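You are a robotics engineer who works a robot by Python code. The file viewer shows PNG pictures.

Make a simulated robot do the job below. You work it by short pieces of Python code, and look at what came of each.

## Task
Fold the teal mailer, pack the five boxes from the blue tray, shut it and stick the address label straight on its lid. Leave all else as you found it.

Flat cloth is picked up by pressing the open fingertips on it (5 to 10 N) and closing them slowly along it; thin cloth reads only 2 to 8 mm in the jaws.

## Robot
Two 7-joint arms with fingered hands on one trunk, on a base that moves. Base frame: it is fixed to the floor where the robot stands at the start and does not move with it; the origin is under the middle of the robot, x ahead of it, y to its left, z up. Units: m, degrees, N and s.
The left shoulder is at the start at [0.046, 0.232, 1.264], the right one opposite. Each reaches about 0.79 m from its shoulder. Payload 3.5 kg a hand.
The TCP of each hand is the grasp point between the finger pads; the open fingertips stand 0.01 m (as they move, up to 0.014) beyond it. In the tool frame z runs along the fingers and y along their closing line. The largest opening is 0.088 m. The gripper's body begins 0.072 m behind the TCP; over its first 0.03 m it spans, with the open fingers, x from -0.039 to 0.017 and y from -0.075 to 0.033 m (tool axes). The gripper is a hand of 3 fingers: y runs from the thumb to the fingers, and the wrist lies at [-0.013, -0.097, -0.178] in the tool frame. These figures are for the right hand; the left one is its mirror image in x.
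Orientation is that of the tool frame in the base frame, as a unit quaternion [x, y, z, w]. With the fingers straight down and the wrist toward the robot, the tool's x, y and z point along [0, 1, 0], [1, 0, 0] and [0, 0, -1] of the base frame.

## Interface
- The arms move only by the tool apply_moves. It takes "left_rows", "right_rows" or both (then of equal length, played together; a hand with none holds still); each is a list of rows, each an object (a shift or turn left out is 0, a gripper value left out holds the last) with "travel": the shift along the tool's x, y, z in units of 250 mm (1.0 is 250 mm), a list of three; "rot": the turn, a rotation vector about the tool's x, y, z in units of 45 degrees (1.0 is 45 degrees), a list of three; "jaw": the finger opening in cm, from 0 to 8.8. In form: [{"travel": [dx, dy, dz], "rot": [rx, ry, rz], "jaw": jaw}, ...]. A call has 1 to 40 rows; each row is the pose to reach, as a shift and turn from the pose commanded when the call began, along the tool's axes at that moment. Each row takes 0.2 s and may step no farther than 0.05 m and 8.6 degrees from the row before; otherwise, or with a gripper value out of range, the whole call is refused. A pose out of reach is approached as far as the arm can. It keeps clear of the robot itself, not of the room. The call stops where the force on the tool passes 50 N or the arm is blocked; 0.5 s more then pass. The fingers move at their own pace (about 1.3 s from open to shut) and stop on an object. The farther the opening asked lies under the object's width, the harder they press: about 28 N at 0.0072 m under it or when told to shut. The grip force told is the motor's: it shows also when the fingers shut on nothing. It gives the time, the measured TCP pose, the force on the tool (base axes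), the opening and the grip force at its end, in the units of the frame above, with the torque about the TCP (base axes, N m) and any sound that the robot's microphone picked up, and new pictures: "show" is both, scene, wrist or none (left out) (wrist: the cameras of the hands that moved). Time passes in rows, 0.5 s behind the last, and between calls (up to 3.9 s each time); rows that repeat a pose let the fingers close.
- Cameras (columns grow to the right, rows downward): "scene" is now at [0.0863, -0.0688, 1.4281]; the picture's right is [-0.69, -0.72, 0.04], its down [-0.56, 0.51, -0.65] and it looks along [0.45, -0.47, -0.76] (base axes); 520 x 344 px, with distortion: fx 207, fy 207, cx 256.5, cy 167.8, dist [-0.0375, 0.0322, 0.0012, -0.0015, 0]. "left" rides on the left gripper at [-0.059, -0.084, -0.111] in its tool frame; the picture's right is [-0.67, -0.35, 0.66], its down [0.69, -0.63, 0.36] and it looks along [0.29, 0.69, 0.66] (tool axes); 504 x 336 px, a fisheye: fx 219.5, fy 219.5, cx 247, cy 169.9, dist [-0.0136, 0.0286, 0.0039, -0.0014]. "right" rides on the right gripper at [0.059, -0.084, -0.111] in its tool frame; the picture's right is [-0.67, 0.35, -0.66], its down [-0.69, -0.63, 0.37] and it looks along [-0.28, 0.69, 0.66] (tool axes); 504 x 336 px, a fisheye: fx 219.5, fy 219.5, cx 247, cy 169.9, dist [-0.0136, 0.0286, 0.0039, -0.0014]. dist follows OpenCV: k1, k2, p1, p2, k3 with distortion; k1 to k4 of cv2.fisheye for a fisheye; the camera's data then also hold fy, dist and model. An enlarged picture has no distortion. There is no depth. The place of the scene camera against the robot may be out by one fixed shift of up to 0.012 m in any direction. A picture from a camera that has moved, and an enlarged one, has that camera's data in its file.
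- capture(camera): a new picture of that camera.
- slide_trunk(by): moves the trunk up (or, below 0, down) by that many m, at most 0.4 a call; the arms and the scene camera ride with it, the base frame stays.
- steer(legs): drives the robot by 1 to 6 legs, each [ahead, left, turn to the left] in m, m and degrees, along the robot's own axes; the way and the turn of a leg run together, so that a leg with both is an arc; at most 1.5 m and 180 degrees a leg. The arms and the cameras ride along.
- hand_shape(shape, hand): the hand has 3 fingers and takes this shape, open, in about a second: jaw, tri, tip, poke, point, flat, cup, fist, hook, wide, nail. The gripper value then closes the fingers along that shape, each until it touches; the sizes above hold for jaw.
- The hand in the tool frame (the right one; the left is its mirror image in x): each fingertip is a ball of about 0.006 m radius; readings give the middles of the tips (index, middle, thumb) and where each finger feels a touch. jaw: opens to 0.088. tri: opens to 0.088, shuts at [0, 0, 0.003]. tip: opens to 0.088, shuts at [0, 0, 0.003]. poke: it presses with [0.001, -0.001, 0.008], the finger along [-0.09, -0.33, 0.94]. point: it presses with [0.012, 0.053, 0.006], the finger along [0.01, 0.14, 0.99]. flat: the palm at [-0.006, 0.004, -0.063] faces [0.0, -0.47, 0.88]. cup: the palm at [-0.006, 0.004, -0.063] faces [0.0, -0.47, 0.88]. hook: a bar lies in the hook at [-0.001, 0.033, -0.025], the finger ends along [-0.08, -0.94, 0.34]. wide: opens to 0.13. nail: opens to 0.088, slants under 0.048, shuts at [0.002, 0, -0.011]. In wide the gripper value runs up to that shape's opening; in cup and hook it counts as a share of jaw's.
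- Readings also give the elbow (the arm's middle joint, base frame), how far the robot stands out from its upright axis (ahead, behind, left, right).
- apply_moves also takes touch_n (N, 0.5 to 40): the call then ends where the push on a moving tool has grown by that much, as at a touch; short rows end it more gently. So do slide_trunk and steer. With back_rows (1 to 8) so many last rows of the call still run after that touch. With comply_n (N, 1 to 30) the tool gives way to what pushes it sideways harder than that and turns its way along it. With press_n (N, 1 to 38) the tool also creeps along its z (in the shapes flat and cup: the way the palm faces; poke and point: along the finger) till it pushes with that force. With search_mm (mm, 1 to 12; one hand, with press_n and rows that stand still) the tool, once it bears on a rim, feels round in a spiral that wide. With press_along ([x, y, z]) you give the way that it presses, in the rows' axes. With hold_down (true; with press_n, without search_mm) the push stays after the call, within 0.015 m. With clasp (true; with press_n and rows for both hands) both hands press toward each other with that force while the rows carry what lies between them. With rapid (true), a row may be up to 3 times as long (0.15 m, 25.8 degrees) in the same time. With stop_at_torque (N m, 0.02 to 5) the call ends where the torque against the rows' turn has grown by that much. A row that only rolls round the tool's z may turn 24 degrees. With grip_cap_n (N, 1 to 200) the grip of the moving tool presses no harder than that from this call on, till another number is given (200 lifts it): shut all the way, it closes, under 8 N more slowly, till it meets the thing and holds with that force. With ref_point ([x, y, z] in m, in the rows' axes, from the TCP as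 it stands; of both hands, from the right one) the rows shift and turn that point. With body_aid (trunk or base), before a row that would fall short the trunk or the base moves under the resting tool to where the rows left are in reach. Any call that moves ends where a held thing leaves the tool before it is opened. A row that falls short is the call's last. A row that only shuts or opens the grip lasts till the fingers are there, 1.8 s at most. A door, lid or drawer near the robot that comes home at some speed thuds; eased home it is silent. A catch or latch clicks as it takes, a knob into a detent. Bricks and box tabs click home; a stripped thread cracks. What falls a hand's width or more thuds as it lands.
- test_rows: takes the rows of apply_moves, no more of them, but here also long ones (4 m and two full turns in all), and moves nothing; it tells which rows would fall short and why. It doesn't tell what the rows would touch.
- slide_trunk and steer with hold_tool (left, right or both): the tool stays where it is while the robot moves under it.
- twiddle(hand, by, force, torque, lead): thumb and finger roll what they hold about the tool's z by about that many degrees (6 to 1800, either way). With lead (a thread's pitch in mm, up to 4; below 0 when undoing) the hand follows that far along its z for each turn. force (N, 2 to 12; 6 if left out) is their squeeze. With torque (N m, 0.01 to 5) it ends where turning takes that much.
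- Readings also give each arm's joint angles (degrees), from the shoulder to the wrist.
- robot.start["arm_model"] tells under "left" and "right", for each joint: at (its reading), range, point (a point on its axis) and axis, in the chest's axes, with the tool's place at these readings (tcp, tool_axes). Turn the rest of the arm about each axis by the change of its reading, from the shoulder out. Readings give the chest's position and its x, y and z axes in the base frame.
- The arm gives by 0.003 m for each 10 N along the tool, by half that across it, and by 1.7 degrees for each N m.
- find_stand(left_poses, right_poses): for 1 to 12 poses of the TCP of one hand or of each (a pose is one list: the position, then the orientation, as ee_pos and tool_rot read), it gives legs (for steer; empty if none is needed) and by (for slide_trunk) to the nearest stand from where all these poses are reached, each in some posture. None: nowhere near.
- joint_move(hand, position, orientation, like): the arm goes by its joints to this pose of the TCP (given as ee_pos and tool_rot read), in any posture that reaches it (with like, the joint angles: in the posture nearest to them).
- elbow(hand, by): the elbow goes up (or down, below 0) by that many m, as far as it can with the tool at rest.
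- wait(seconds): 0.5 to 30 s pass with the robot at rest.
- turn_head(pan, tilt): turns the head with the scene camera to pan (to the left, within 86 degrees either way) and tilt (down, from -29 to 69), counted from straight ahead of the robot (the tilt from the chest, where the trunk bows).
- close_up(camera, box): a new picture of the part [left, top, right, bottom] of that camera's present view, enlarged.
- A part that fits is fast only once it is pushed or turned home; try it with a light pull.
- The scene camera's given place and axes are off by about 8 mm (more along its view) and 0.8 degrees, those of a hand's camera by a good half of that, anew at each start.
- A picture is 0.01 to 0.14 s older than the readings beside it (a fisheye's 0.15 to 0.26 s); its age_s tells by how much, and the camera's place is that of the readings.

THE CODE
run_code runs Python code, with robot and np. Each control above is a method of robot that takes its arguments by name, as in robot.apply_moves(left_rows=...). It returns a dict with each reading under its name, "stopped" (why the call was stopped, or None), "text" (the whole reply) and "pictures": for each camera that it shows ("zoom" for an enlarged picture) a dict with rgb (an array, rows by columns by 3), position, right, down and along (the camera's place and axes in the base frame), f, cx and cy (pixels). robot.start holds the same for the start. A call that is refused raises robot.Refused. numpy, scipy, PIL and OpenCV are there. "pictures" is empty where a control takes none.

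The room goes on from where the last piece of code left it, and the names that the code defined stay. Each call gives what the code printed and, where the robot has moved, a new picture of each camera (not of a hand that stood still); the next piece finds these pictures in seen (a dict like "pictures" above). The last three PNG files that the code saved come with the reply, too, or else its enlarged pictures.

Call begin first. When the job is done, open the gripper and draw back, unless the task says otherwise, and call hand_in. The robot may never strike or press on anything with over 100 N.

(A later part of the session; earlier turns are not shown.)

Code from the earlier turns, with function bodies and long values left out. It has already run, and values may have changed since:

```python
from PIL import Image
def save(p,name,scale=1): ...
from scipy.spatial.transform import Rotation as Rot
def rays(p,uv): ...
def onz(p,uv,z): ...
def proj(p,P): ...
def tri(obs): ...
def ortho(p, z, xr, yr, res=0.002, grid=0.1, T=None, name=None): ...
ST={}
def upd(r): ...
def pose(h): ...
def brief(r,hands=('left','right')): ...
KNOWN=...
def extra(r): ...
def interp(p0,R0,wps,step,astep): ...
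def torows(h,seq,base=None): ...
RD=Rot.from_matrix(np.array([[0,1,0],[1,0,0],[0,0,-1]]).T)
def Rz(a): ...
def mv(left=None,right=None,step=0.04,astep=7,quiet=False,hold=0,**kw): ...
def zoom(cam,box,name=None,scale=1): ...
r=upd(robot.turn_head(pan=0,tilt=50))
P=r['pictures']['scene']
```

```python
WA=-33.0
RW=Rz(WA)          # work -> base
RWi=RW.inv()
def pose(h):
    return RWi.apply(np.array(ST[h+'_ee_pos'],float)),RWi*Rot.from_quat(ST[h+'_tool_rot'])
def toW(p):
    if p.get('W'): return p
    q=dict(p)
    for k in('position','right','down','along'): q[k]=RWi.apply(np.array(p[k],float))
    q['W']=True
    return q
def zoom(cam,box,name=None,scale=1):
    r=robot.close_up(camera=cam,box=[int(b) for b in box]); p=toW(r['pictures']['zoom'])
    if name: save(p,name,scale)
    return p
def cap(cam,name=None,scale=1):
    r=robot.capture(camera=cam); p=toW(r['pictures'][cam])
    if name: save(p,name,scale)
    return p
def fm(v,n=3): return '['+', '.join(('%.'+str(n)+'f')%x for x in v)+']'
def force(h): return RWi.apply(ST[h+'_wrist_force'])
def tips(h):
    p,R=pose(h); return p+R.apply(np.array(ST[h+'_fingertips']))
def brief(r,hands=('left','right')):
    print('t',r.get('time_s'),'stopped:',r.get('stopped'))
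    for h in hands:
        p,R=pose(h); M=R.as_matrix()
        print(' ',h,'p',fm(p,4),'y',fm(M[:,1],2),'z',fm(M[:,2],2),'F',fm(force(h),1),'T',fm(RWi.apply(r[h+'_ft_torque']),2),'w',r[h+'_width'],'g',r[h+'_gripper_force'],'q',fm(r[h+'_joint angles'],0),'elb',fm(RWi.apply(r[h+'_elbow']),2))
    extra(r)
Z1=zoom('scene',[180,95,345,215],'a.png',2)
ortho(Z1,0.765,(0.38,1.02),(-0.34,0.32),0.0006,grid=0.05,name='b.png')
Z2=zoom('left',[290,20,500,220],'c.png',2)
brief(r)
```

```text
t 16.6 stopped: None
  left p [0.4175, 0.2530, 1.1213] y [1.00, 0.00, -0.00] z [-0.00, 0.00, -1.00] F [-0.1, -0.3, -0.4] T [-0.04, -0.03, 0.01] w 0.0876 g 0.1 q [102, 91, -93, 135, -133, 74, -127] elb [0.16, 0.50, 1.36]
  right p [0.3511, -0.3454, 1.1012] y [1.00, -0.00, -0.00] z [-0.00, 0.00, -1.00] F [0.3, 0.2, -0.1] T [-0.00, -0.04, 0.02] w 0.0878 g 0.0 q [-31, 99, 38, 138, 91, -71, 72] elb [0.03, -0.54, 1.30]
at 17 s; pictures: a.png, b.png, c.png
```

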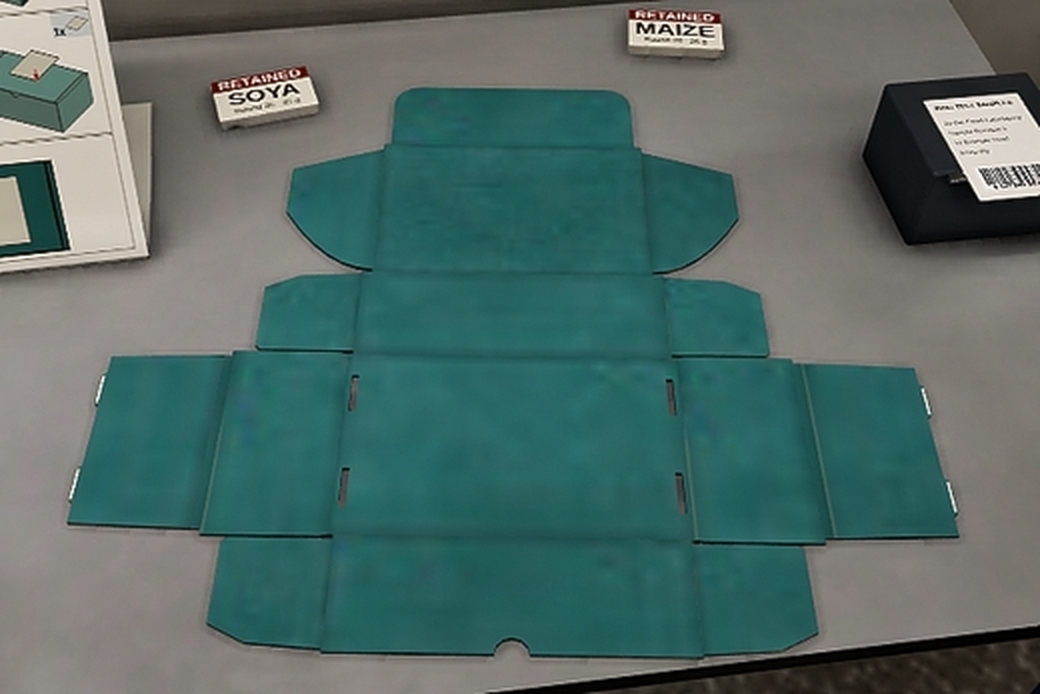

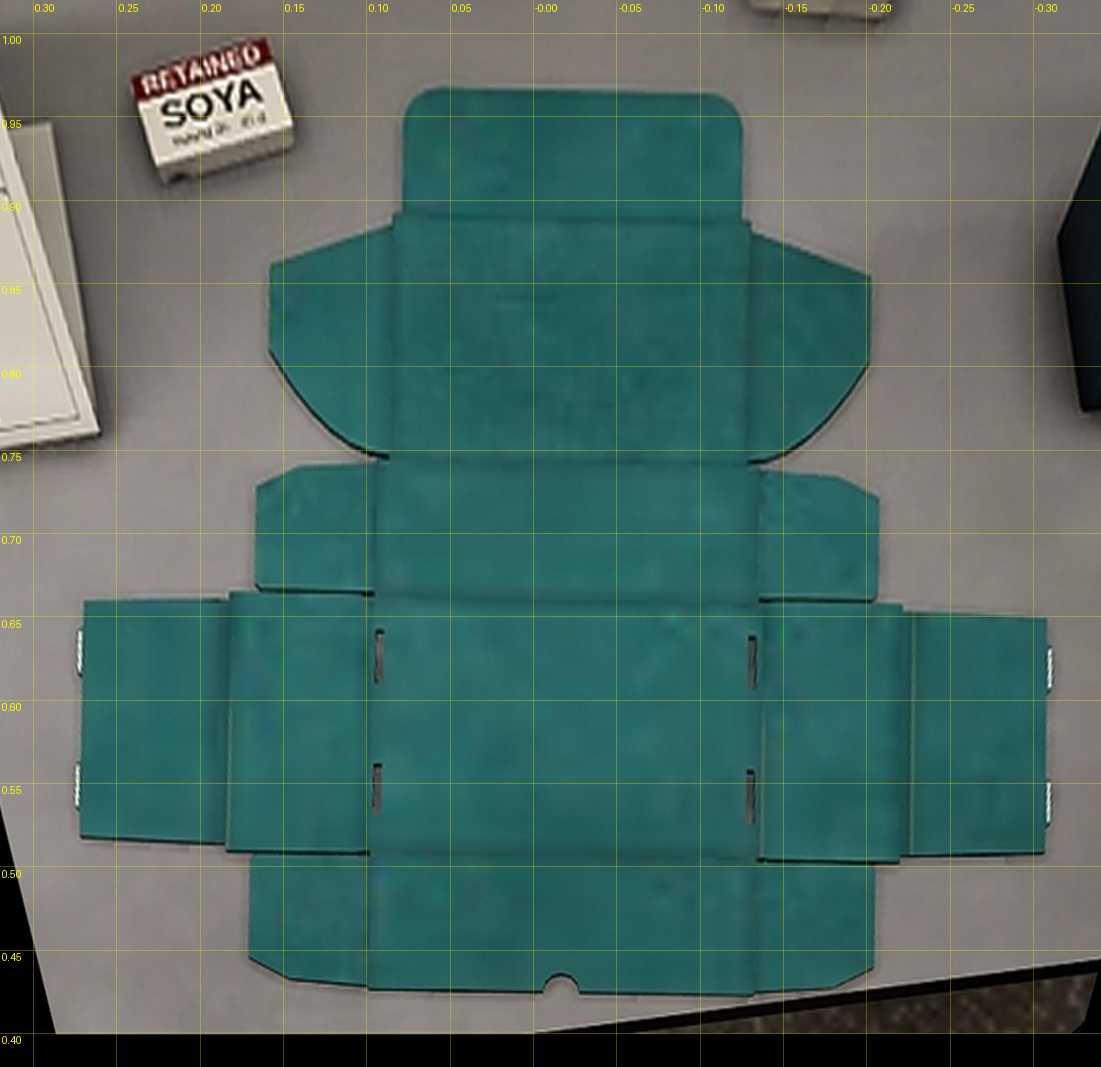

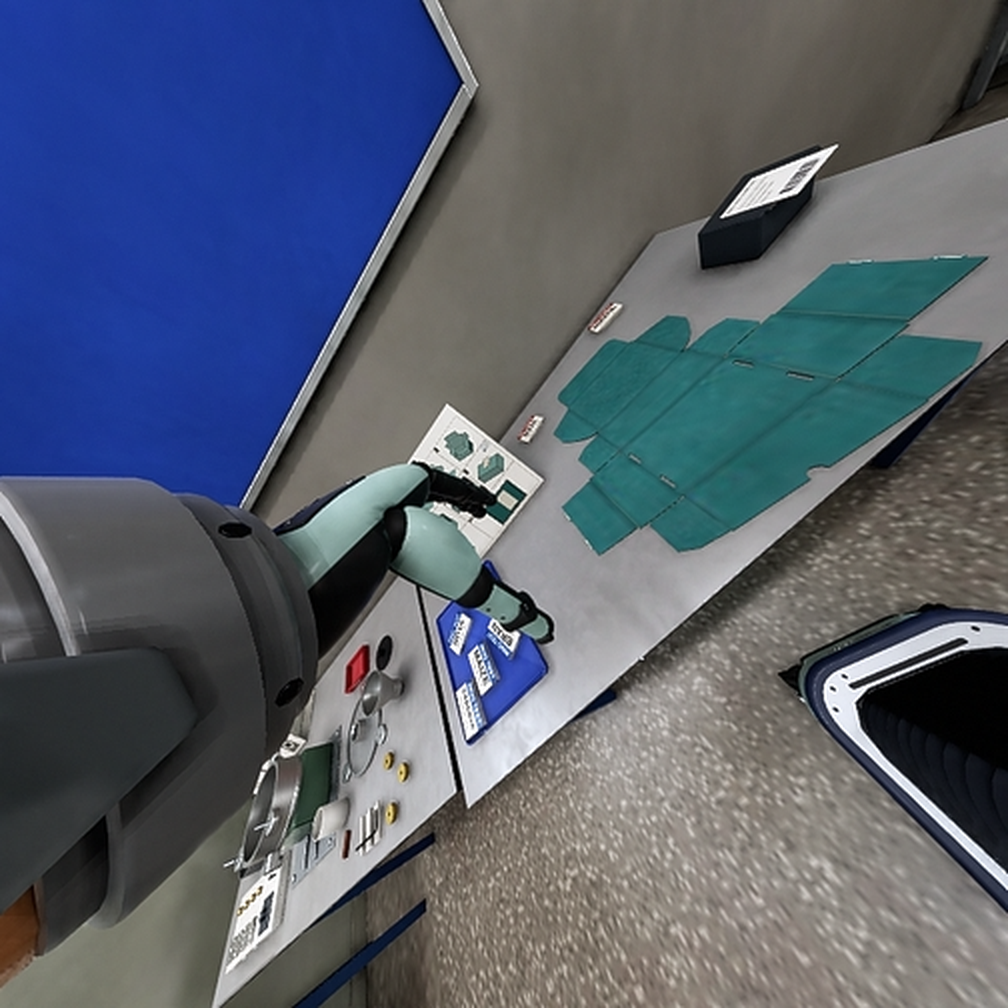

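```python
r=mv(left=[([0.42,0.22,0.86],RD)],right=[([0.42,-0.26,0.86],RD)])
L1=cap('left','a.png',2); R1=cap('right','b.png',2)
print(r['chest position'])
```

```text
t 19.3 stopped: None
  left p [0.4198, 0.2336, 0.9674] y [1.00, 0.00, -0.00] z [-0.00, 0.00, -1.00] F [0.1, -0.8, 0.1] T [-0.00, 0.06, -0.03] w 0.0879 g 0.1 q [82, 76, -101, 131, -165, 69, -103] elb [0.22, 0.48, 1.29]
  right p [0.4026, -0.2862, 0.9274] y [1.00, -0.00, -0.00] z [-0.00, 0.00, -1.00] F [-0.1, -0.1, 1.2] T [0.01, -0.01, 0.04] w 0.0878 g 0.0 q [13, 64, -27, 128, 55, -84, 78] elb [0.10, -0.50, 1.10]
   >> left hand out of reach, approached as far as the arm can: row 5 (row 5: joint 5 at its end (1 is at the shoulder); short by 0.035 m and 0.0 degrees)
   >> left joints allow a turn about the tool's z of: [40.0, 0.0]
   >> right joints allow a turn about the tool's z of: [50.0, -290.0]
[-0.0103, 0.0051, 1.2416]
at 19 s; pictures: scene, right, left, a.png, b.png
```

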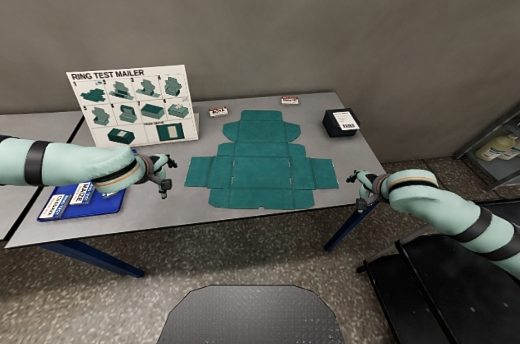

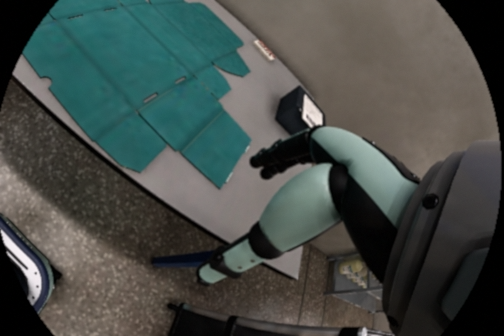

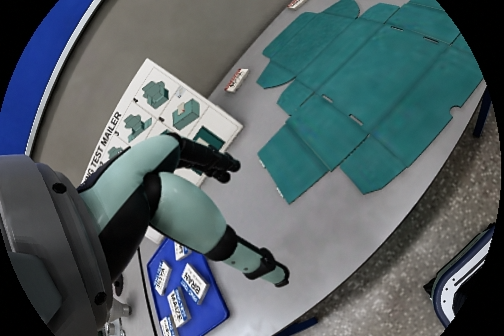

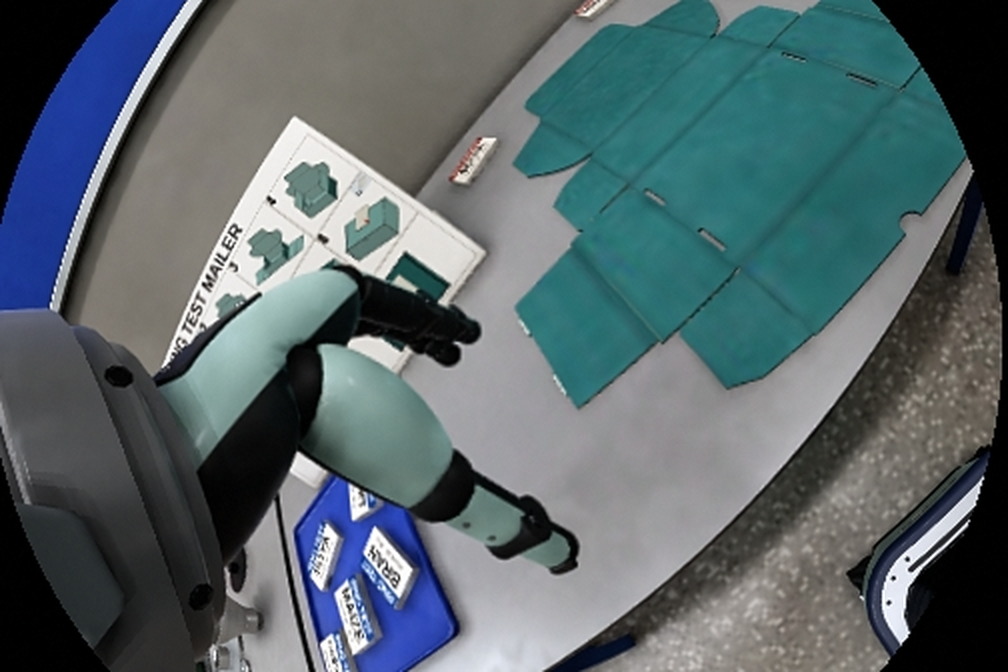

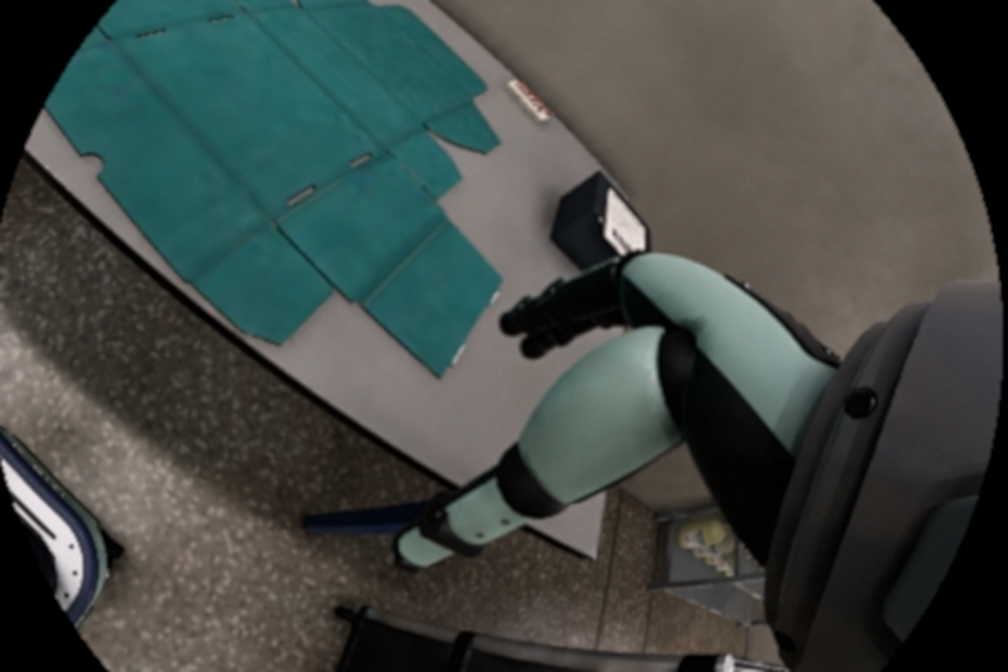

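```python
AM=robot.start['arm_model']
def rodr(a,t):
    K=np.array([[0,-a[2],a[1]],[a[2],0,-a[0]],[-a[1],a[0],0]]); return np.eye(3)+np.sin(t)*K+(1-np.cos(t))*K@K
ARM={}
for h in AM:
    m=AM[h]; ax=np.array(m['axis'],float); ax/=np.linalg.norm(ax,axis=1,keepdims=True)
    ARM[h]=dict(at=np.array(m['at']),rng=np.array(m['range']),pt=np.array(m['point'],float),ax=ax,tcp=np.array(m['tcp'],float),R=Rot.from_matrix(np.array(m['tool_axes']).T).as_matrix())
def chest():
    return RWi.apply(np.array(ST['chest position'],float)),RWi.as_matrix()@Rot.from_matrix(np.array(ST['chest axes']).T).as_matrix()
def fk(h,q,ch=None):
    m=ARM[h]; c,C=ch if ch is not None else chest()
    R=C.copy();t=c.copy();pts=[];axs=[]
    for i in range(7):
        pts.append(R@m['pt'][i]+t);axs.append(R@m['ax'][i])
        Ri=rodr(m['ax'][i],np.radians(q[i]-m['at'][i]))
        t=t+R@(m['pt'][i]-Ri@m['pt'][i]);R=R@Ri
    return R@m['tcp']+t,R@m['R'],np.array(pts),np.array(axs)
def ik(h,p,R,q0,ch=None,it=80,margin=2,center=0.0):
    q=np.array(q0,float);m=ARM[h];Rm=R.as_matrix(); ch=ch if ch is not None else chest()
    for k in range(it):
        x,Rx,pts,axs=fk(h,q,ch)
        e=np.r_[p-x,0.3*Rot.from_matrix(Rm@Rx.T).as_rotvec()]
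        if np.linalg.norm(e)<2e-4: break
        J=np.vstack([np.cross(axs,x-pts).T,0.3*axs.T])
        Ji=J.T@np.linalg.inv(J@J.T+1e-4*np.eye(6))
        dq=np.degrees(Ji@e)
        if center:
            u=(q-m['rng'].mean(1))/(np.diff(m['rng'])[:,0]/2); dq+=-(np.eye(7)-Ji@J)@(center*u**3)*30
        mx=np.abs(dq).max()
        if mx>15: dq*=15/mx
        q=np.clip(q+dq,m['rng'][:,0]+margin,m['rng'][:,1]-margin)
    return q,np.linalg.norm(e)
for h in('left','right'):
    x,R,pts,axs=fk(h,ST[h+'_joint angles']); p,Rr=pose(h)
    print(h,x-p,np.degrees((Rot.from_matrix(R)*Rr.inv()).as_rotvec()))
    print(pts); print('tool frame wrist pts',(pts[4:]-x)@R,'axis7',axs[6]@R)
rng=np.random.default_rng(0)
def iks(h,p,R,n=40,ch=None):
    out=[];m=ARM[h]
    for i in range(n):
        q,e=ik(h,np.array(p,float),R,rng.uniform(m['rng'][:,0],m['rng'][:,1]),ch,center=0.5)
        if e<1e-3:
            mg=np.minimum(q-m['rng'][:,0],m['rng'][:,1]-q).min(); out.append((mg,q,fk(h,q,ch)[2][3]))
    out.sort(key=lambda a:-a[0]); return out
for h,y in(('left',0.12),('right',-0.12)):
    for mg,q,e in iks(h,[0.55,y,0.8],RD): print(h,round(mg),fm(q,0),fm(e,2))
```

```text
left [-0.0001  0.0008  0.003 ] [-0.2655 -0.1194 -0.0864]
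[[0.027  0.1742 1.2403]
 [0.0472 0.2366 1.2554]
 [0.094  0.3128 1.2692]
 [0.2256 0.479  1.2874]
 [0.2744 0.4122 1.2389]
 [0.3229 0.2472 1.1483]
 [0.356  0.2471 1.1044]]
tool frame wrist pts [[ 0.1778 -0.1449 -0.2686]
 [ 0.0128 -0.0968 -0.1779]
 [ 0.0127 -0.0637 -0.134 ]] axis7 [-0.0001 -0.6018 -0.7986]
right [-0.0006  0.0005  0.0034] [-0.1743 -0.0427  0.0763]
[[ 0.0281 -0.1718  1.2409]
 [ 0.0329 -0.239   1.2413]
 [ 0.0452 -0.3196  1.2024]
 [ 0.1009 -0.5     1.1044]
 [ 0.1797 -0.4459  1.096 ]
 [ 0.3053 -0.2981  1.1088]
 [ 0.3384 -0.2982  1.0647]]
tool frame wrist pts [[-0.1604 -0.2226 -0.1646]
 [-0.0127 -0.097  -0.1779]
 [-0.0127 -0.0638 -0.1339]] axis7 [-0.      0.6018  0.7987]
left 54 [54, 31, -73, 75, 41, -63, 90] [0.28, 0.34, 1.09]
left 54 [54, 31, -73, 75, 41, -63, 90] [0.28, 0.34, 1.09]
left 54 [53, 31, -73, 75, 41, -63, 90] [0.28, 0.34, 1.08]
left 52 [48, 29, -64, 74, 39, -66, 84] [0.27, 0.33, 1.06]
left 52 [48, 29, -64, 74, 39, -66, 84] [0.26, 0.33, 1.06]
left 45 [39, 22, -45, 74, 32, -70, 71] [0.23, 0.31, 1.02]
left 25 [28, 2, -14, 73, 15, -72, 44] [0.18, 0.23, 0.98]
left 25 [28, 2, -14, 73, 15, -72, 44] [0.18, 0.23, 0.98]
left 25 [28, 2, -14, 73, 15, -72, 44] [0.18, 0.23, 0.98]
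left 25 [28, 2, -14, 73, 15, -72, 44] [0.18, 0.23, 0.98]
left 25 [28, 2, -14, 73, 14, -72, 44] [0.18, 0.23, 0.98]
left 25 [28, 2, -13, 73, 14, -72, 43] [0.18, 0.23, 0.98]
left 24 [28, 1, -13, 73, 14, -72, 43] [0.18, 0.23, 0.98]
left 24 [28, 1, -13, 73, 14, -72, 43] [0.18, 0.23, 0.98]
left 7 [78, 30, -115, 74, -157, 46, -87] [0.33, 0.30, 1.18]
left 7 [78, 30, -114, 74, -157, 47, -87] [0.33, 0.30, 1.18]
left 7 [78, 30, -114, 74, -157, 47, -87] [0.33, 0.30, 1.18]
left 7 [78, 30, -114, 74, -157, 47, -87] [0.33, 0.30, 1.18]
left 4 [73, 32, -105, 75, -160, 51, -96] [0.32, 0.31, 1.16]
left 4 [73, 32, -105, 75, -160, 51, -96] [0.32, 0.31, 1.16]
left 4 [73, 32, -105, 75, -160, 51, -96] [0.32, 0.31, 1.16]
right 55 [54, 32, -74, 75, 41, -63, 91] [0.28, -0.34, 1.09]
right 55 [54, 32, -73, 75, 41, -63, 91] [0.28, -0.34, 1.09]
right 55 [53, 32, -73, 75, 41, -63, 91] [0.28, -0.34, 1.09]
right 55 [53, 32, -73, 75, 41, -63, 90] [0.28, -0.34, 1.09]
right 55 [53, 32, -73, 75, 41, -63, 90] [0.28, -0.34, 1.09]
right 25 [28, 2, -13, 74, 15, -72, 44] [0.18, -0.23, 0.98]
right 25 [28, 2, -13, 74, 15, -72, 44] [0.18, -0.23, 0.98]
right 25 [28, 2, -13, 74, 15, -72, 43] [0.18, -0.23, 0.98]
right 25 [28, 2, -13, 74, 15, -72, 43] [0.18, -0.23, 0.98]
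right 25 [28, 2, -13, 74, 14, -72, 43] [0.18, -0.23, 0.98]
right 25 [28, 2, -13, 74, 14, -72, 43] [0.18, -0.23, 0.98]
right 25 [28, 2, -13, 74, 14, -72, 43] [0.18, -0.23, 0.98]
right 6 [77, 31, -113, 75, -158, 47, -88] [0.33, -0.30, 1.18]
right 6 [77, 31, -113, 75, -158, 47, -88] [0.33, -0.30, 1.18]
right 4 [72, 32, -105, 75, -160, 51, -96] [0.33, -0.31, 1.16]
right 4 [72, 33, -104, 75, -160, 51, -96] [0.32, -0.31, 1.16]
right 4 [72, 33, -104, 75, -160, 51, -96] [0.32, -0.31, 1.16]
at 19 s; pictures: none, as the robot has not moved
```

```python
def jm(h,p,R,like=None):
    kw={} if like is None else {'like':[float(x) for x in like]}
    r=upd(robot.joint_move(hand=h,position=[float(x) for x in RW.apply(np.array(p,float))],orientation=[float(x) for x in (RW*R).as_quat()],**kw)); brief(r,(h,)); return r
r=mv(left=[([0.44,0.24,1.06],RD)])
q,e=ik('left',np.array([0.46,0.22,1.03]),RD,[40,60,-60,120,60,-70,95],center=0.3); print(q,e)
r=jm('left',[0.46,0.22,1.03],RD,q)
```

```text
t 20.4 stopped: None
  left p [0.4408, 0.2402, 1.0623] y [1.00, -0.01, -0.00] z [-0.00, -0.01, -1.00] F [-0.3, -0.6, 0.2] T [0.01, 0.03, 0.01] w 0.0879 g 0.1 q [94, 83, -96, 131, -143, 68, -118] elb [0.20, 0.48, 1.33]
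   >> left joints allow a turn about the tool's z of: [30.0, -340.0]
[ 56.8896  69.4863 -55.3655 125.1665  74.256  -90.4438  97.0387] 7.398200401212689e-05
t 24.3 stopped: None
  left p [0.4608, 0.2197, 1.0296] y [1.00, 0.00, 0.00] z [0.00, -0.01, -1.00] F [-0.1, 1.5, 0.1] T [0.02, -0.01, -0.02] w 0.088 g 0.0 q [57, 70, -55, 125, 75, -90, 97] elb [0.22, 0.48, 1.21]
at 24 s; pictures: scene, left
```

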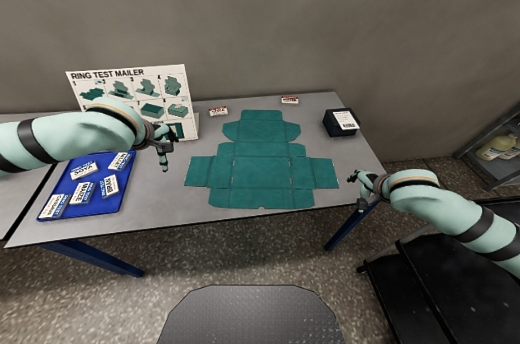

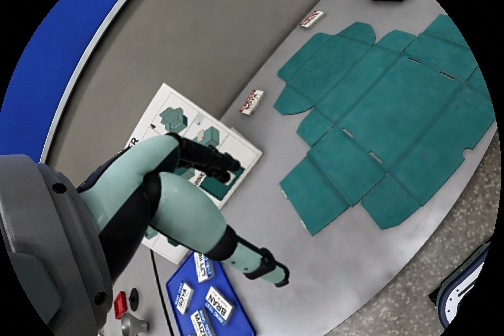

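```python
r=mv(left=[([0.46,0.25,0.80],RD,0)])
r=mv(left=[([0.46,0.25,0.75],RD)],step=0.002,touch_n=2)
print(tips('left'))
r=upd(robot.wait(seconds=1)); brief(r,('left',))
L2=cap('left','a.png',2)
```

```text
t 26.1 stopped: None
  left p [0.4580, 0.2530, 0.7989] y [1.00, -0.01, -0.00] z [-0.00, 0.01, -1.00] F [-0.0, -0.4, -0.2] T [0.05, -0.02, 0.03] w 0.0393 g 0.1 q [34, 56, -63, 101, 35, -61, 87] elb [0.18, 0.46, 1.09]
   >> left joints allow a turn about the tool's z of: [40.0, -130.0]
t 28.0 stopped: stopped in row 7 (left hand): the force on the tool changed by as much as was asked; the commanded pose now lies on the row's line, as far along as the tool got
  left p [0.4601, 0.2506, 0.7906] y [1.00, -0.01, -0.00] z [-0.00, 0.01, -1.00] F [0.2, -1.2, 1.5] T [-0.01, 0.00, 0.00] w 0.0002 g 3.1 q [34, 54, -63, 100, 34, -60, 87] elb [0.18, 0.45, 1.09]
   >> left joints allow a turn about the tool's z of: [40.0, -130.0]
   >> stopped in row 7 (left hand): the force on the tool changed by as much as was asked; the commanded pose now lies on the row's line, as far along as the tool got
[[0.4609 0.2458 0.7875]
 [0.4604 0.2599 0.7875]
 [0.453  0.2502 0.7878]]
t 29.0 stopped: None
  left p [0.4597, 0.2506, 0.7907] y [1.00, -0.01, -0.00] z [-0.00, 0.01, -1.00] F [-0.2, -0.0, 1.0] T [0.01, -0.01, 0.00] w 0.0002 g 28.1 q [34, 54, -63, 100, 34, -60, 87] elb [0.18, 0.45, 1.09]
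   >> left_mean force: [0.0, -0.11, 0.11]
   >> right_mean force: [-0.01, -0.15, 0.01]
at 29 s; pictures: scene, left, a.png
```

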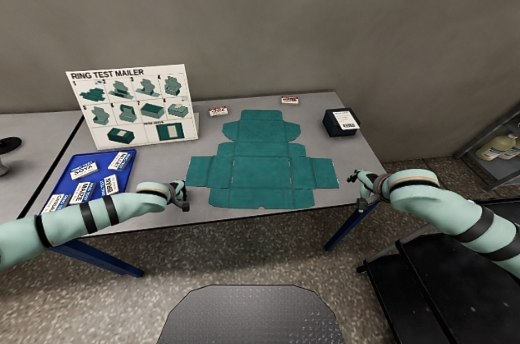

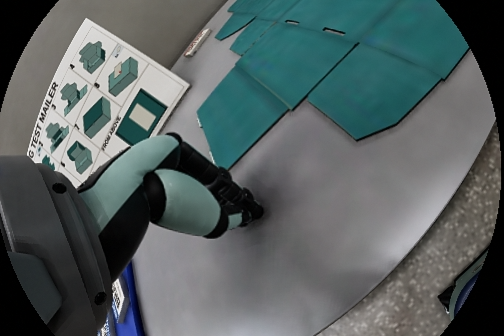

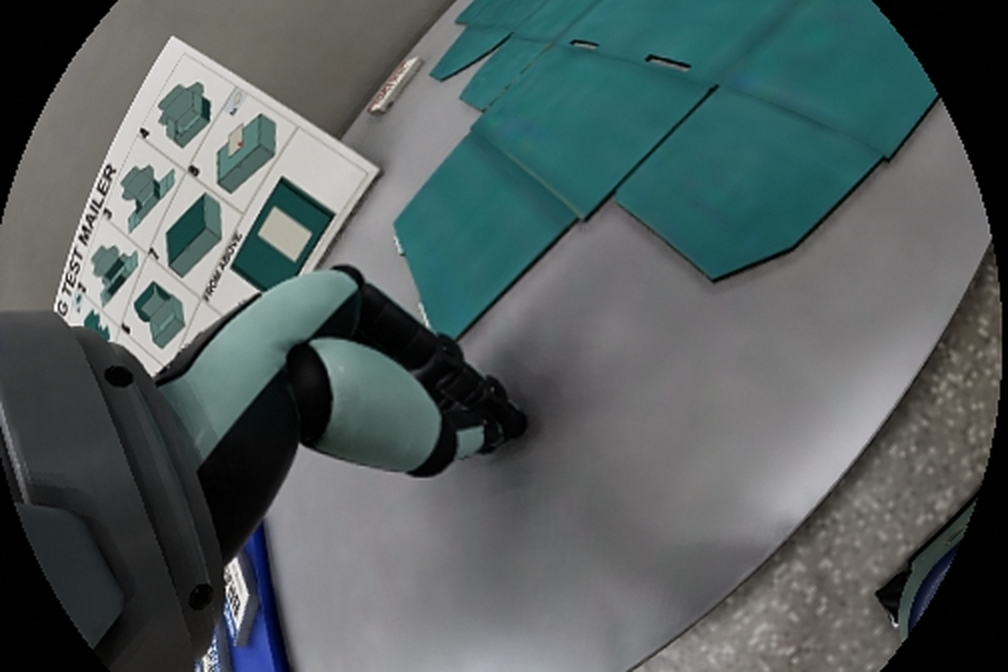

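```python
def meanF(h,s=0.6):
    r=upd(robot.wait(seconds=s)); return RWi.apply(r[h+'_mean force'])
def quietextra(): pass
KNOWN=KNOWN+('left joints allow','right joints allow')
r=mv(left=[([0.46,0.25,0.76],RD)],step=0.001,touch_n=3.5)
print(tips('left'),meanF('left'))
print(r['text'])
```

```text
t 30.4 stopped: stopped in row 4 (left hand): the force on the tool changed by as much as was asked; the commanded pose now lies on the row's line, as far along as the tool got
  left p [0.4602, 0.2511, 0.7880] y [1.00, -0.01, -0.00] z [-0.00, 0.01, -1.00] F [-0.0, 1.2, 2.6] T [0.03, -0.01, 0.02] w 0.0002 g 27.6 q [34, 54, -63, 99, 33, -60, 87] elb [0.18, 0.45, 1.09]
   >> stopped in row 4 (left hand): the force on the tool changed by as much as was asked; the commanded pose now lies on the row's line, as far along as the tool got
[[0.4561 0.2473 0.7864]
 [0.4611 0.2605 0.7863]
 [0.4625 0.2525 0.7884]] [-0.1759  0.3627  1.93  ]
time_s: 30.4
left_ee_pos: [0.5227, -0.04, 0.788]
left_tool_rot: [0.88, 0.474, 0.003, -0.003]
left_wrist_force: [0.6, 1.0, 2.6]
left_ft_torque: [0.02, -0.03, 0.02]
left_width: 0.0002
left_gripper_force: 27.6
left_shape: jaw
left_fingertips: [[-0.0039, -0.004, 0.0016], [0.0094, 0.0009, 0.0018], [0.0014, 0.0023, -0.0004]]
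left_joint angles: [33.9, 54.3, -63.1, 99.2, 33.3, -59.8, 86.6]
left_elbow: [0.3981, 0.2803, 1.086]
right_ee_pos: [0.1817, -0.4577, 0.927]
right_tool_rot: [0.879, 0.477, 0.0, -0.001]
right_wrist_force: [1.0, 0.6, -0.5]
right_ft_torque: [0.01, 0.04, -0.03]
right_width: 0.0878
right_gripper_force: 0.0
right_shape: jaw
right_fingertips: [[0.0047, 0.0485, 0.0019], [-0.0092, 0.0502, 0.003], [-0.0001, -0.0506, 0.0007]]
right_joint angles: [13.2, 64.0, -26.8, 128.5, 55.3, -83.6, 77.9]
right_elbow: [-0.191, -0.4737, 1.1006]
left joints allow a turn about the tool's z of: [40.0, -130.0]
trunk travel left (down, up): [-0.314, 0.141]
robot x, y, heading: [-0.0046, -0.0031, -32.7]
stands out: [0.499, 0.252, 0.524, 0.578]
chest position: [-0.0103, 0.0051, 1.2386]
chest axes: [[0.8391, -0.5411, -0.0555], [0.5419, 0.8404, 0.0002], [0.0465, -0.0303, 0.9985]]
head pan, tilt: [-0.1, 50.1]
stopped in row 4 (left hand): the force on the tool changed by as much as was asked; the commanded pose now lies on the row's line, as far along as the tool got
at 31 s; pictures: scene
```

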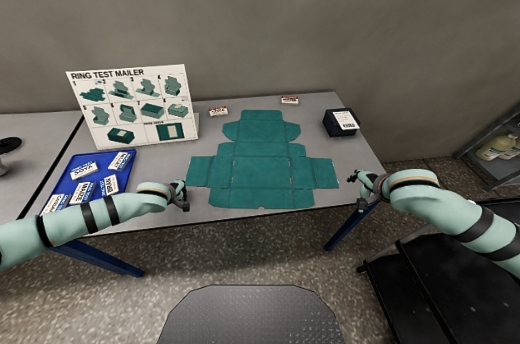

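```python
ZT=0.780
r=mv(left=[([0.46,0.25,0.81],RD,4)],hold=3)
L3=cap('left')
zl=zoom('left',[185,20,400,190],'c.png',2)
ims=[ortho(p,ZT+0.003,(0.38,0.78),(-0.34,0.32),0.0007,grid=0.05) for p in (Z1,L1,L2,R1)]
def stack(ims,name,cols=1):
    w=max(i.width for i in ims);h=max(i.height for i in ims);rows=(len(ims)+cols-1)//cols
    o=Image.new('RGB',(w*cols,h*rows))
    for k,i in enumerate(ims): o.paste(i,((k%cols)*w,(k//cols)*h))
    o.save(name)
stack(ims[:2],'a.png'); stack(ims[2:],'b.png')
```

```text
t 32.2 stopped: None
  left p [0.4577, 0.2496, 0.8106] y [1.00, 0.00, -0.00] z [-0.00, -0.00, -1.00] F [0.2, 0.1, 0.6] T [-0.00, 0.02, 0.00] w 0.04 g 0.1 q [34, 56, -62, 103, 36, -63, 88] elb [0.18, 0.46, 1.10]
   >> left_mean force: [0.05, 0.21, 0.39]
   >> right_mean force: [0.1, -0.1, 0.34]
at 32 s; pictures: scene, left, c.png, a.png, b.png
```

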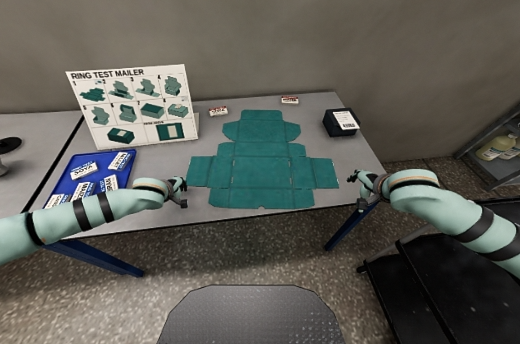

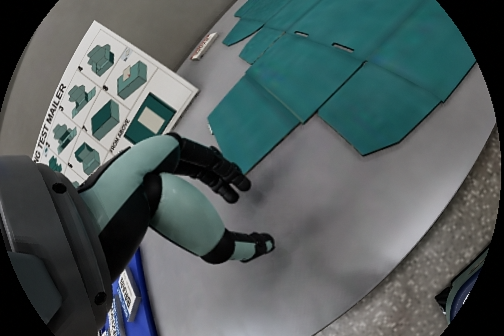

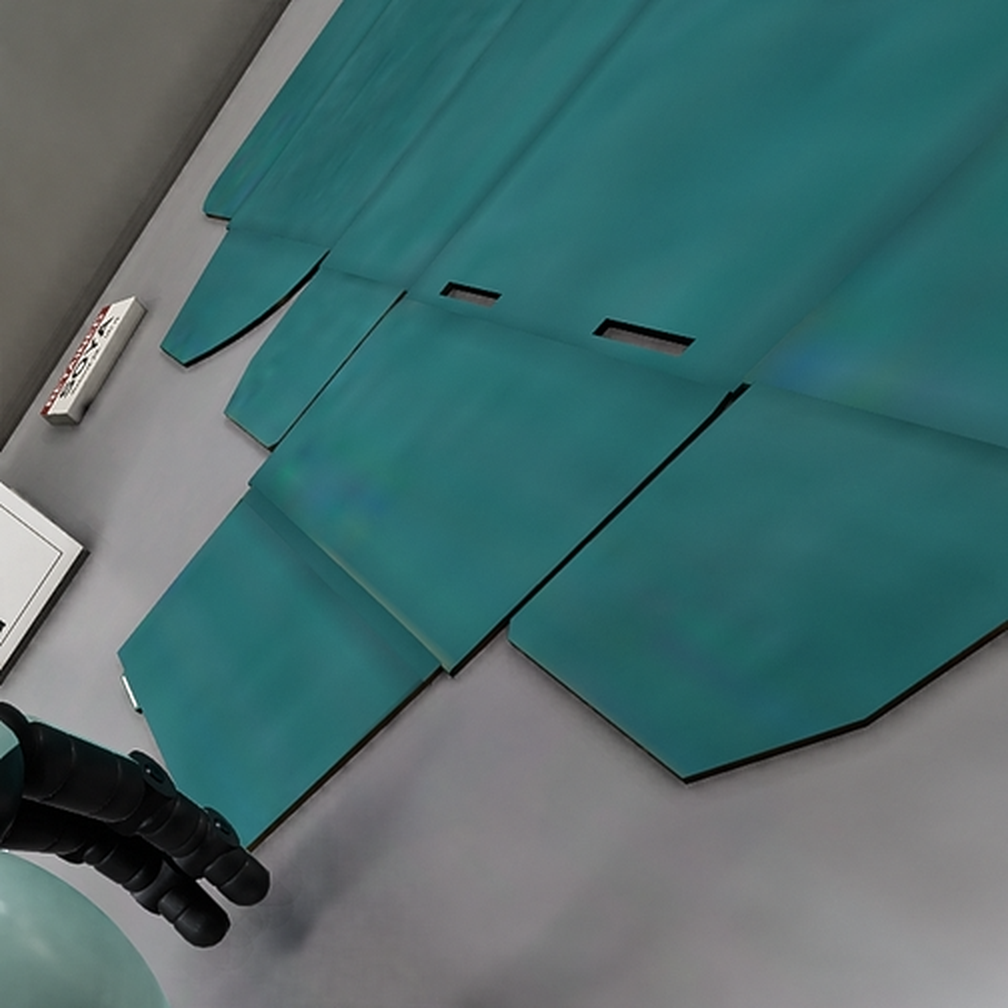

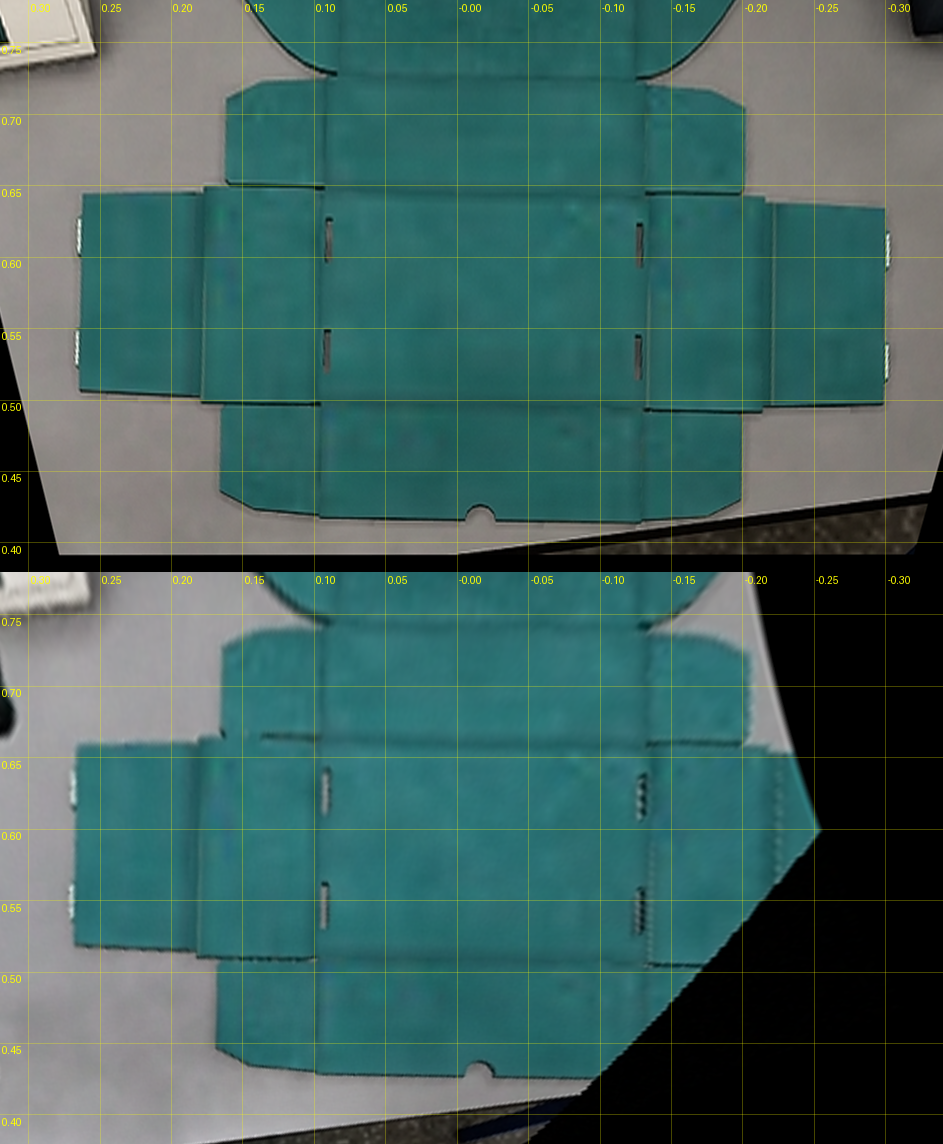

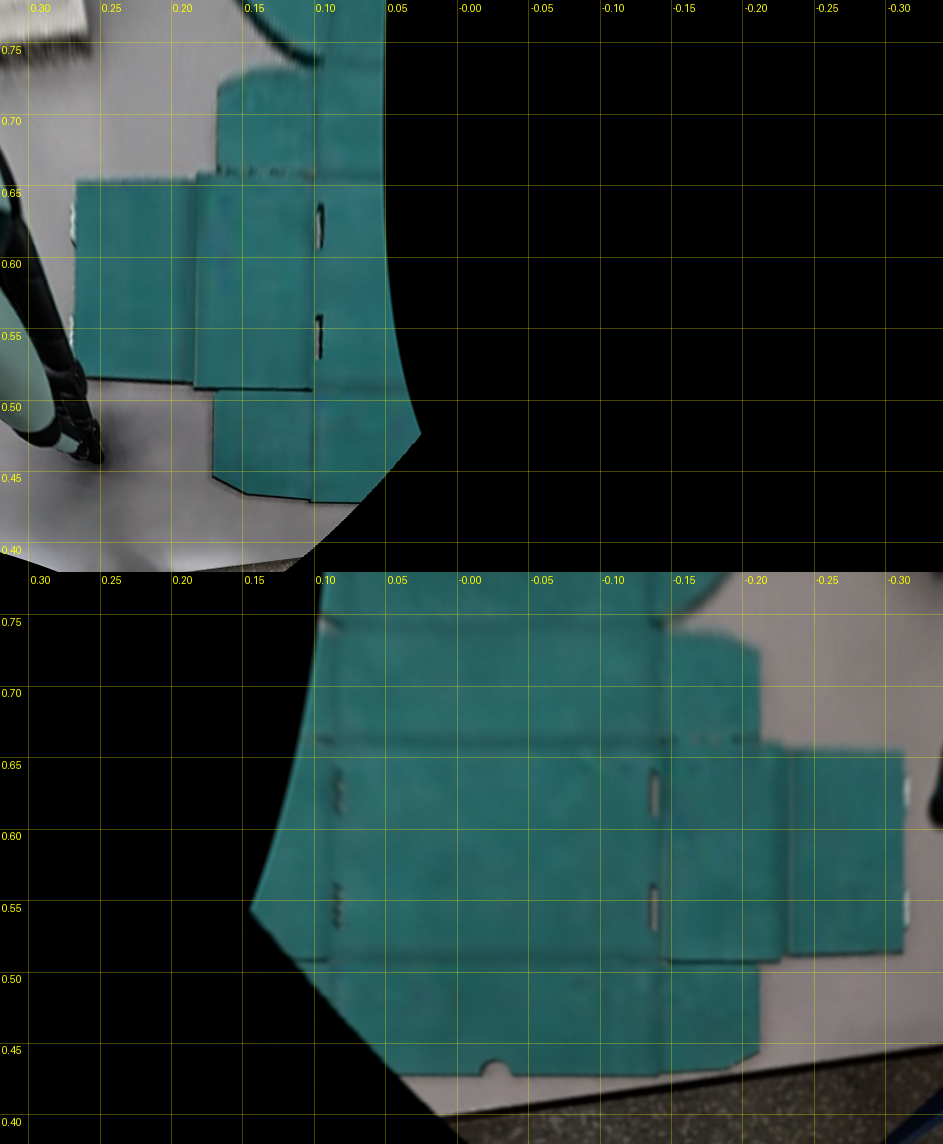

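```python
def Ry(a): return Rot.from_euler('y',a,degrees=True)
def Rx(a): return Rot.from_euler('x',a,degrees=True)
CAL=[('scene',Z1),('left',L1),('left',L2),('left',L3),('right',R1)]
r=mv(right=[([0.45,-0.36,0.98],RD)],quiet=True)
for p,R in [([0.50,0.12,0.90],RD),([0.58,0.06,0.88],Rz(-45)*RD),([0.58,0.02,0.90],Rz(-85)*RD),([0.48,0.0,0.86],Rz(-20)*RD),([0.5,0.08,0.92],Rz(20)*RD)]:
    r=mv(left=[(p,R,8.8)],hold=3,quiet=True); print(r['stopped'],fm(pose('left')[0]),r['left_joint angles'])
    CAL.append(('left',cap('left')))
r=mv(left=[([0.45,0.33,0.98],RD)],quiet=True)
for p,R in [([0.50,-0.15,0.90],RD),([0.58,-0.09,0.88],Rz(45)*RD),([0.58,-0.05,0.90],Rz(85)*RD),([0.48,-0.03,0.86],Rz(20)*RD),([0.5,-0.11,0.92],Rz(-20)*RD)]:
    r=mv(right=[(p,R,8.8)],hold=3,quiet=True); print(r['stopped'],fm(pose('right')[0]),r['right_joint angles'])
    CAL.append(('right',cap('right')))
r=mv(right=[([0.45,-0.36,0.98],RD)],quiet=True)
ims=[ortho(p,ZT+0.003,(0.38,1.0),(-0.34,0.32),0.002,grid=0.05) for c,p in CAL]
stack(ims,'a.png',4)
```

```text
None [0.503, 0.121, 0.900] [49.2, 40.5, -59.2, 103.2, 51.7, -90.2, 96.2]
None [0.579, 0.061, 0.883] [62.1, 31.8, -65.6, 68.6, 79.7, -49.2, 15.5]
None [0.581, 0.019, 0.899] [69.1, 15.2, -53.3, 35.8, 116.0, -74.1, -46.1]
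None [0.478, 0.000, 0.861] [52.6, 25.8, -67.0, 92.6, 46.0, -78.2, 81.5]
None [0.501, 0.080, 0.919] [49.6, 25.6, -53.4, 98.2, 56.4, -119.4, 122.1]
None [0.499, -0.147, 0.900] [36.8, 36.9, -42.9, 105.4, 48.9, -94.7, 83.8]
None [0.582, -0.091, 0.881] [53.2, 31.2, -49.8, 70.0, 76.3, -58.5, 9.0]
None [0.578, -0.050, 0.901] [63.7, 18.9, -43.5, 42.8, 109.2, -79.9, -42.9]
None [0.479, -0.030, 0.859] [40.8, 24.8, -52.5, 95.7, 43.2, -82.3, 69.0]
None [0.499, -0.109, 0.921] [36.3, 18.4, -35.7, 101.7, 43.5, -122.2, 105.1]
at 62 s; pictures: scene, right, left, a.png
```

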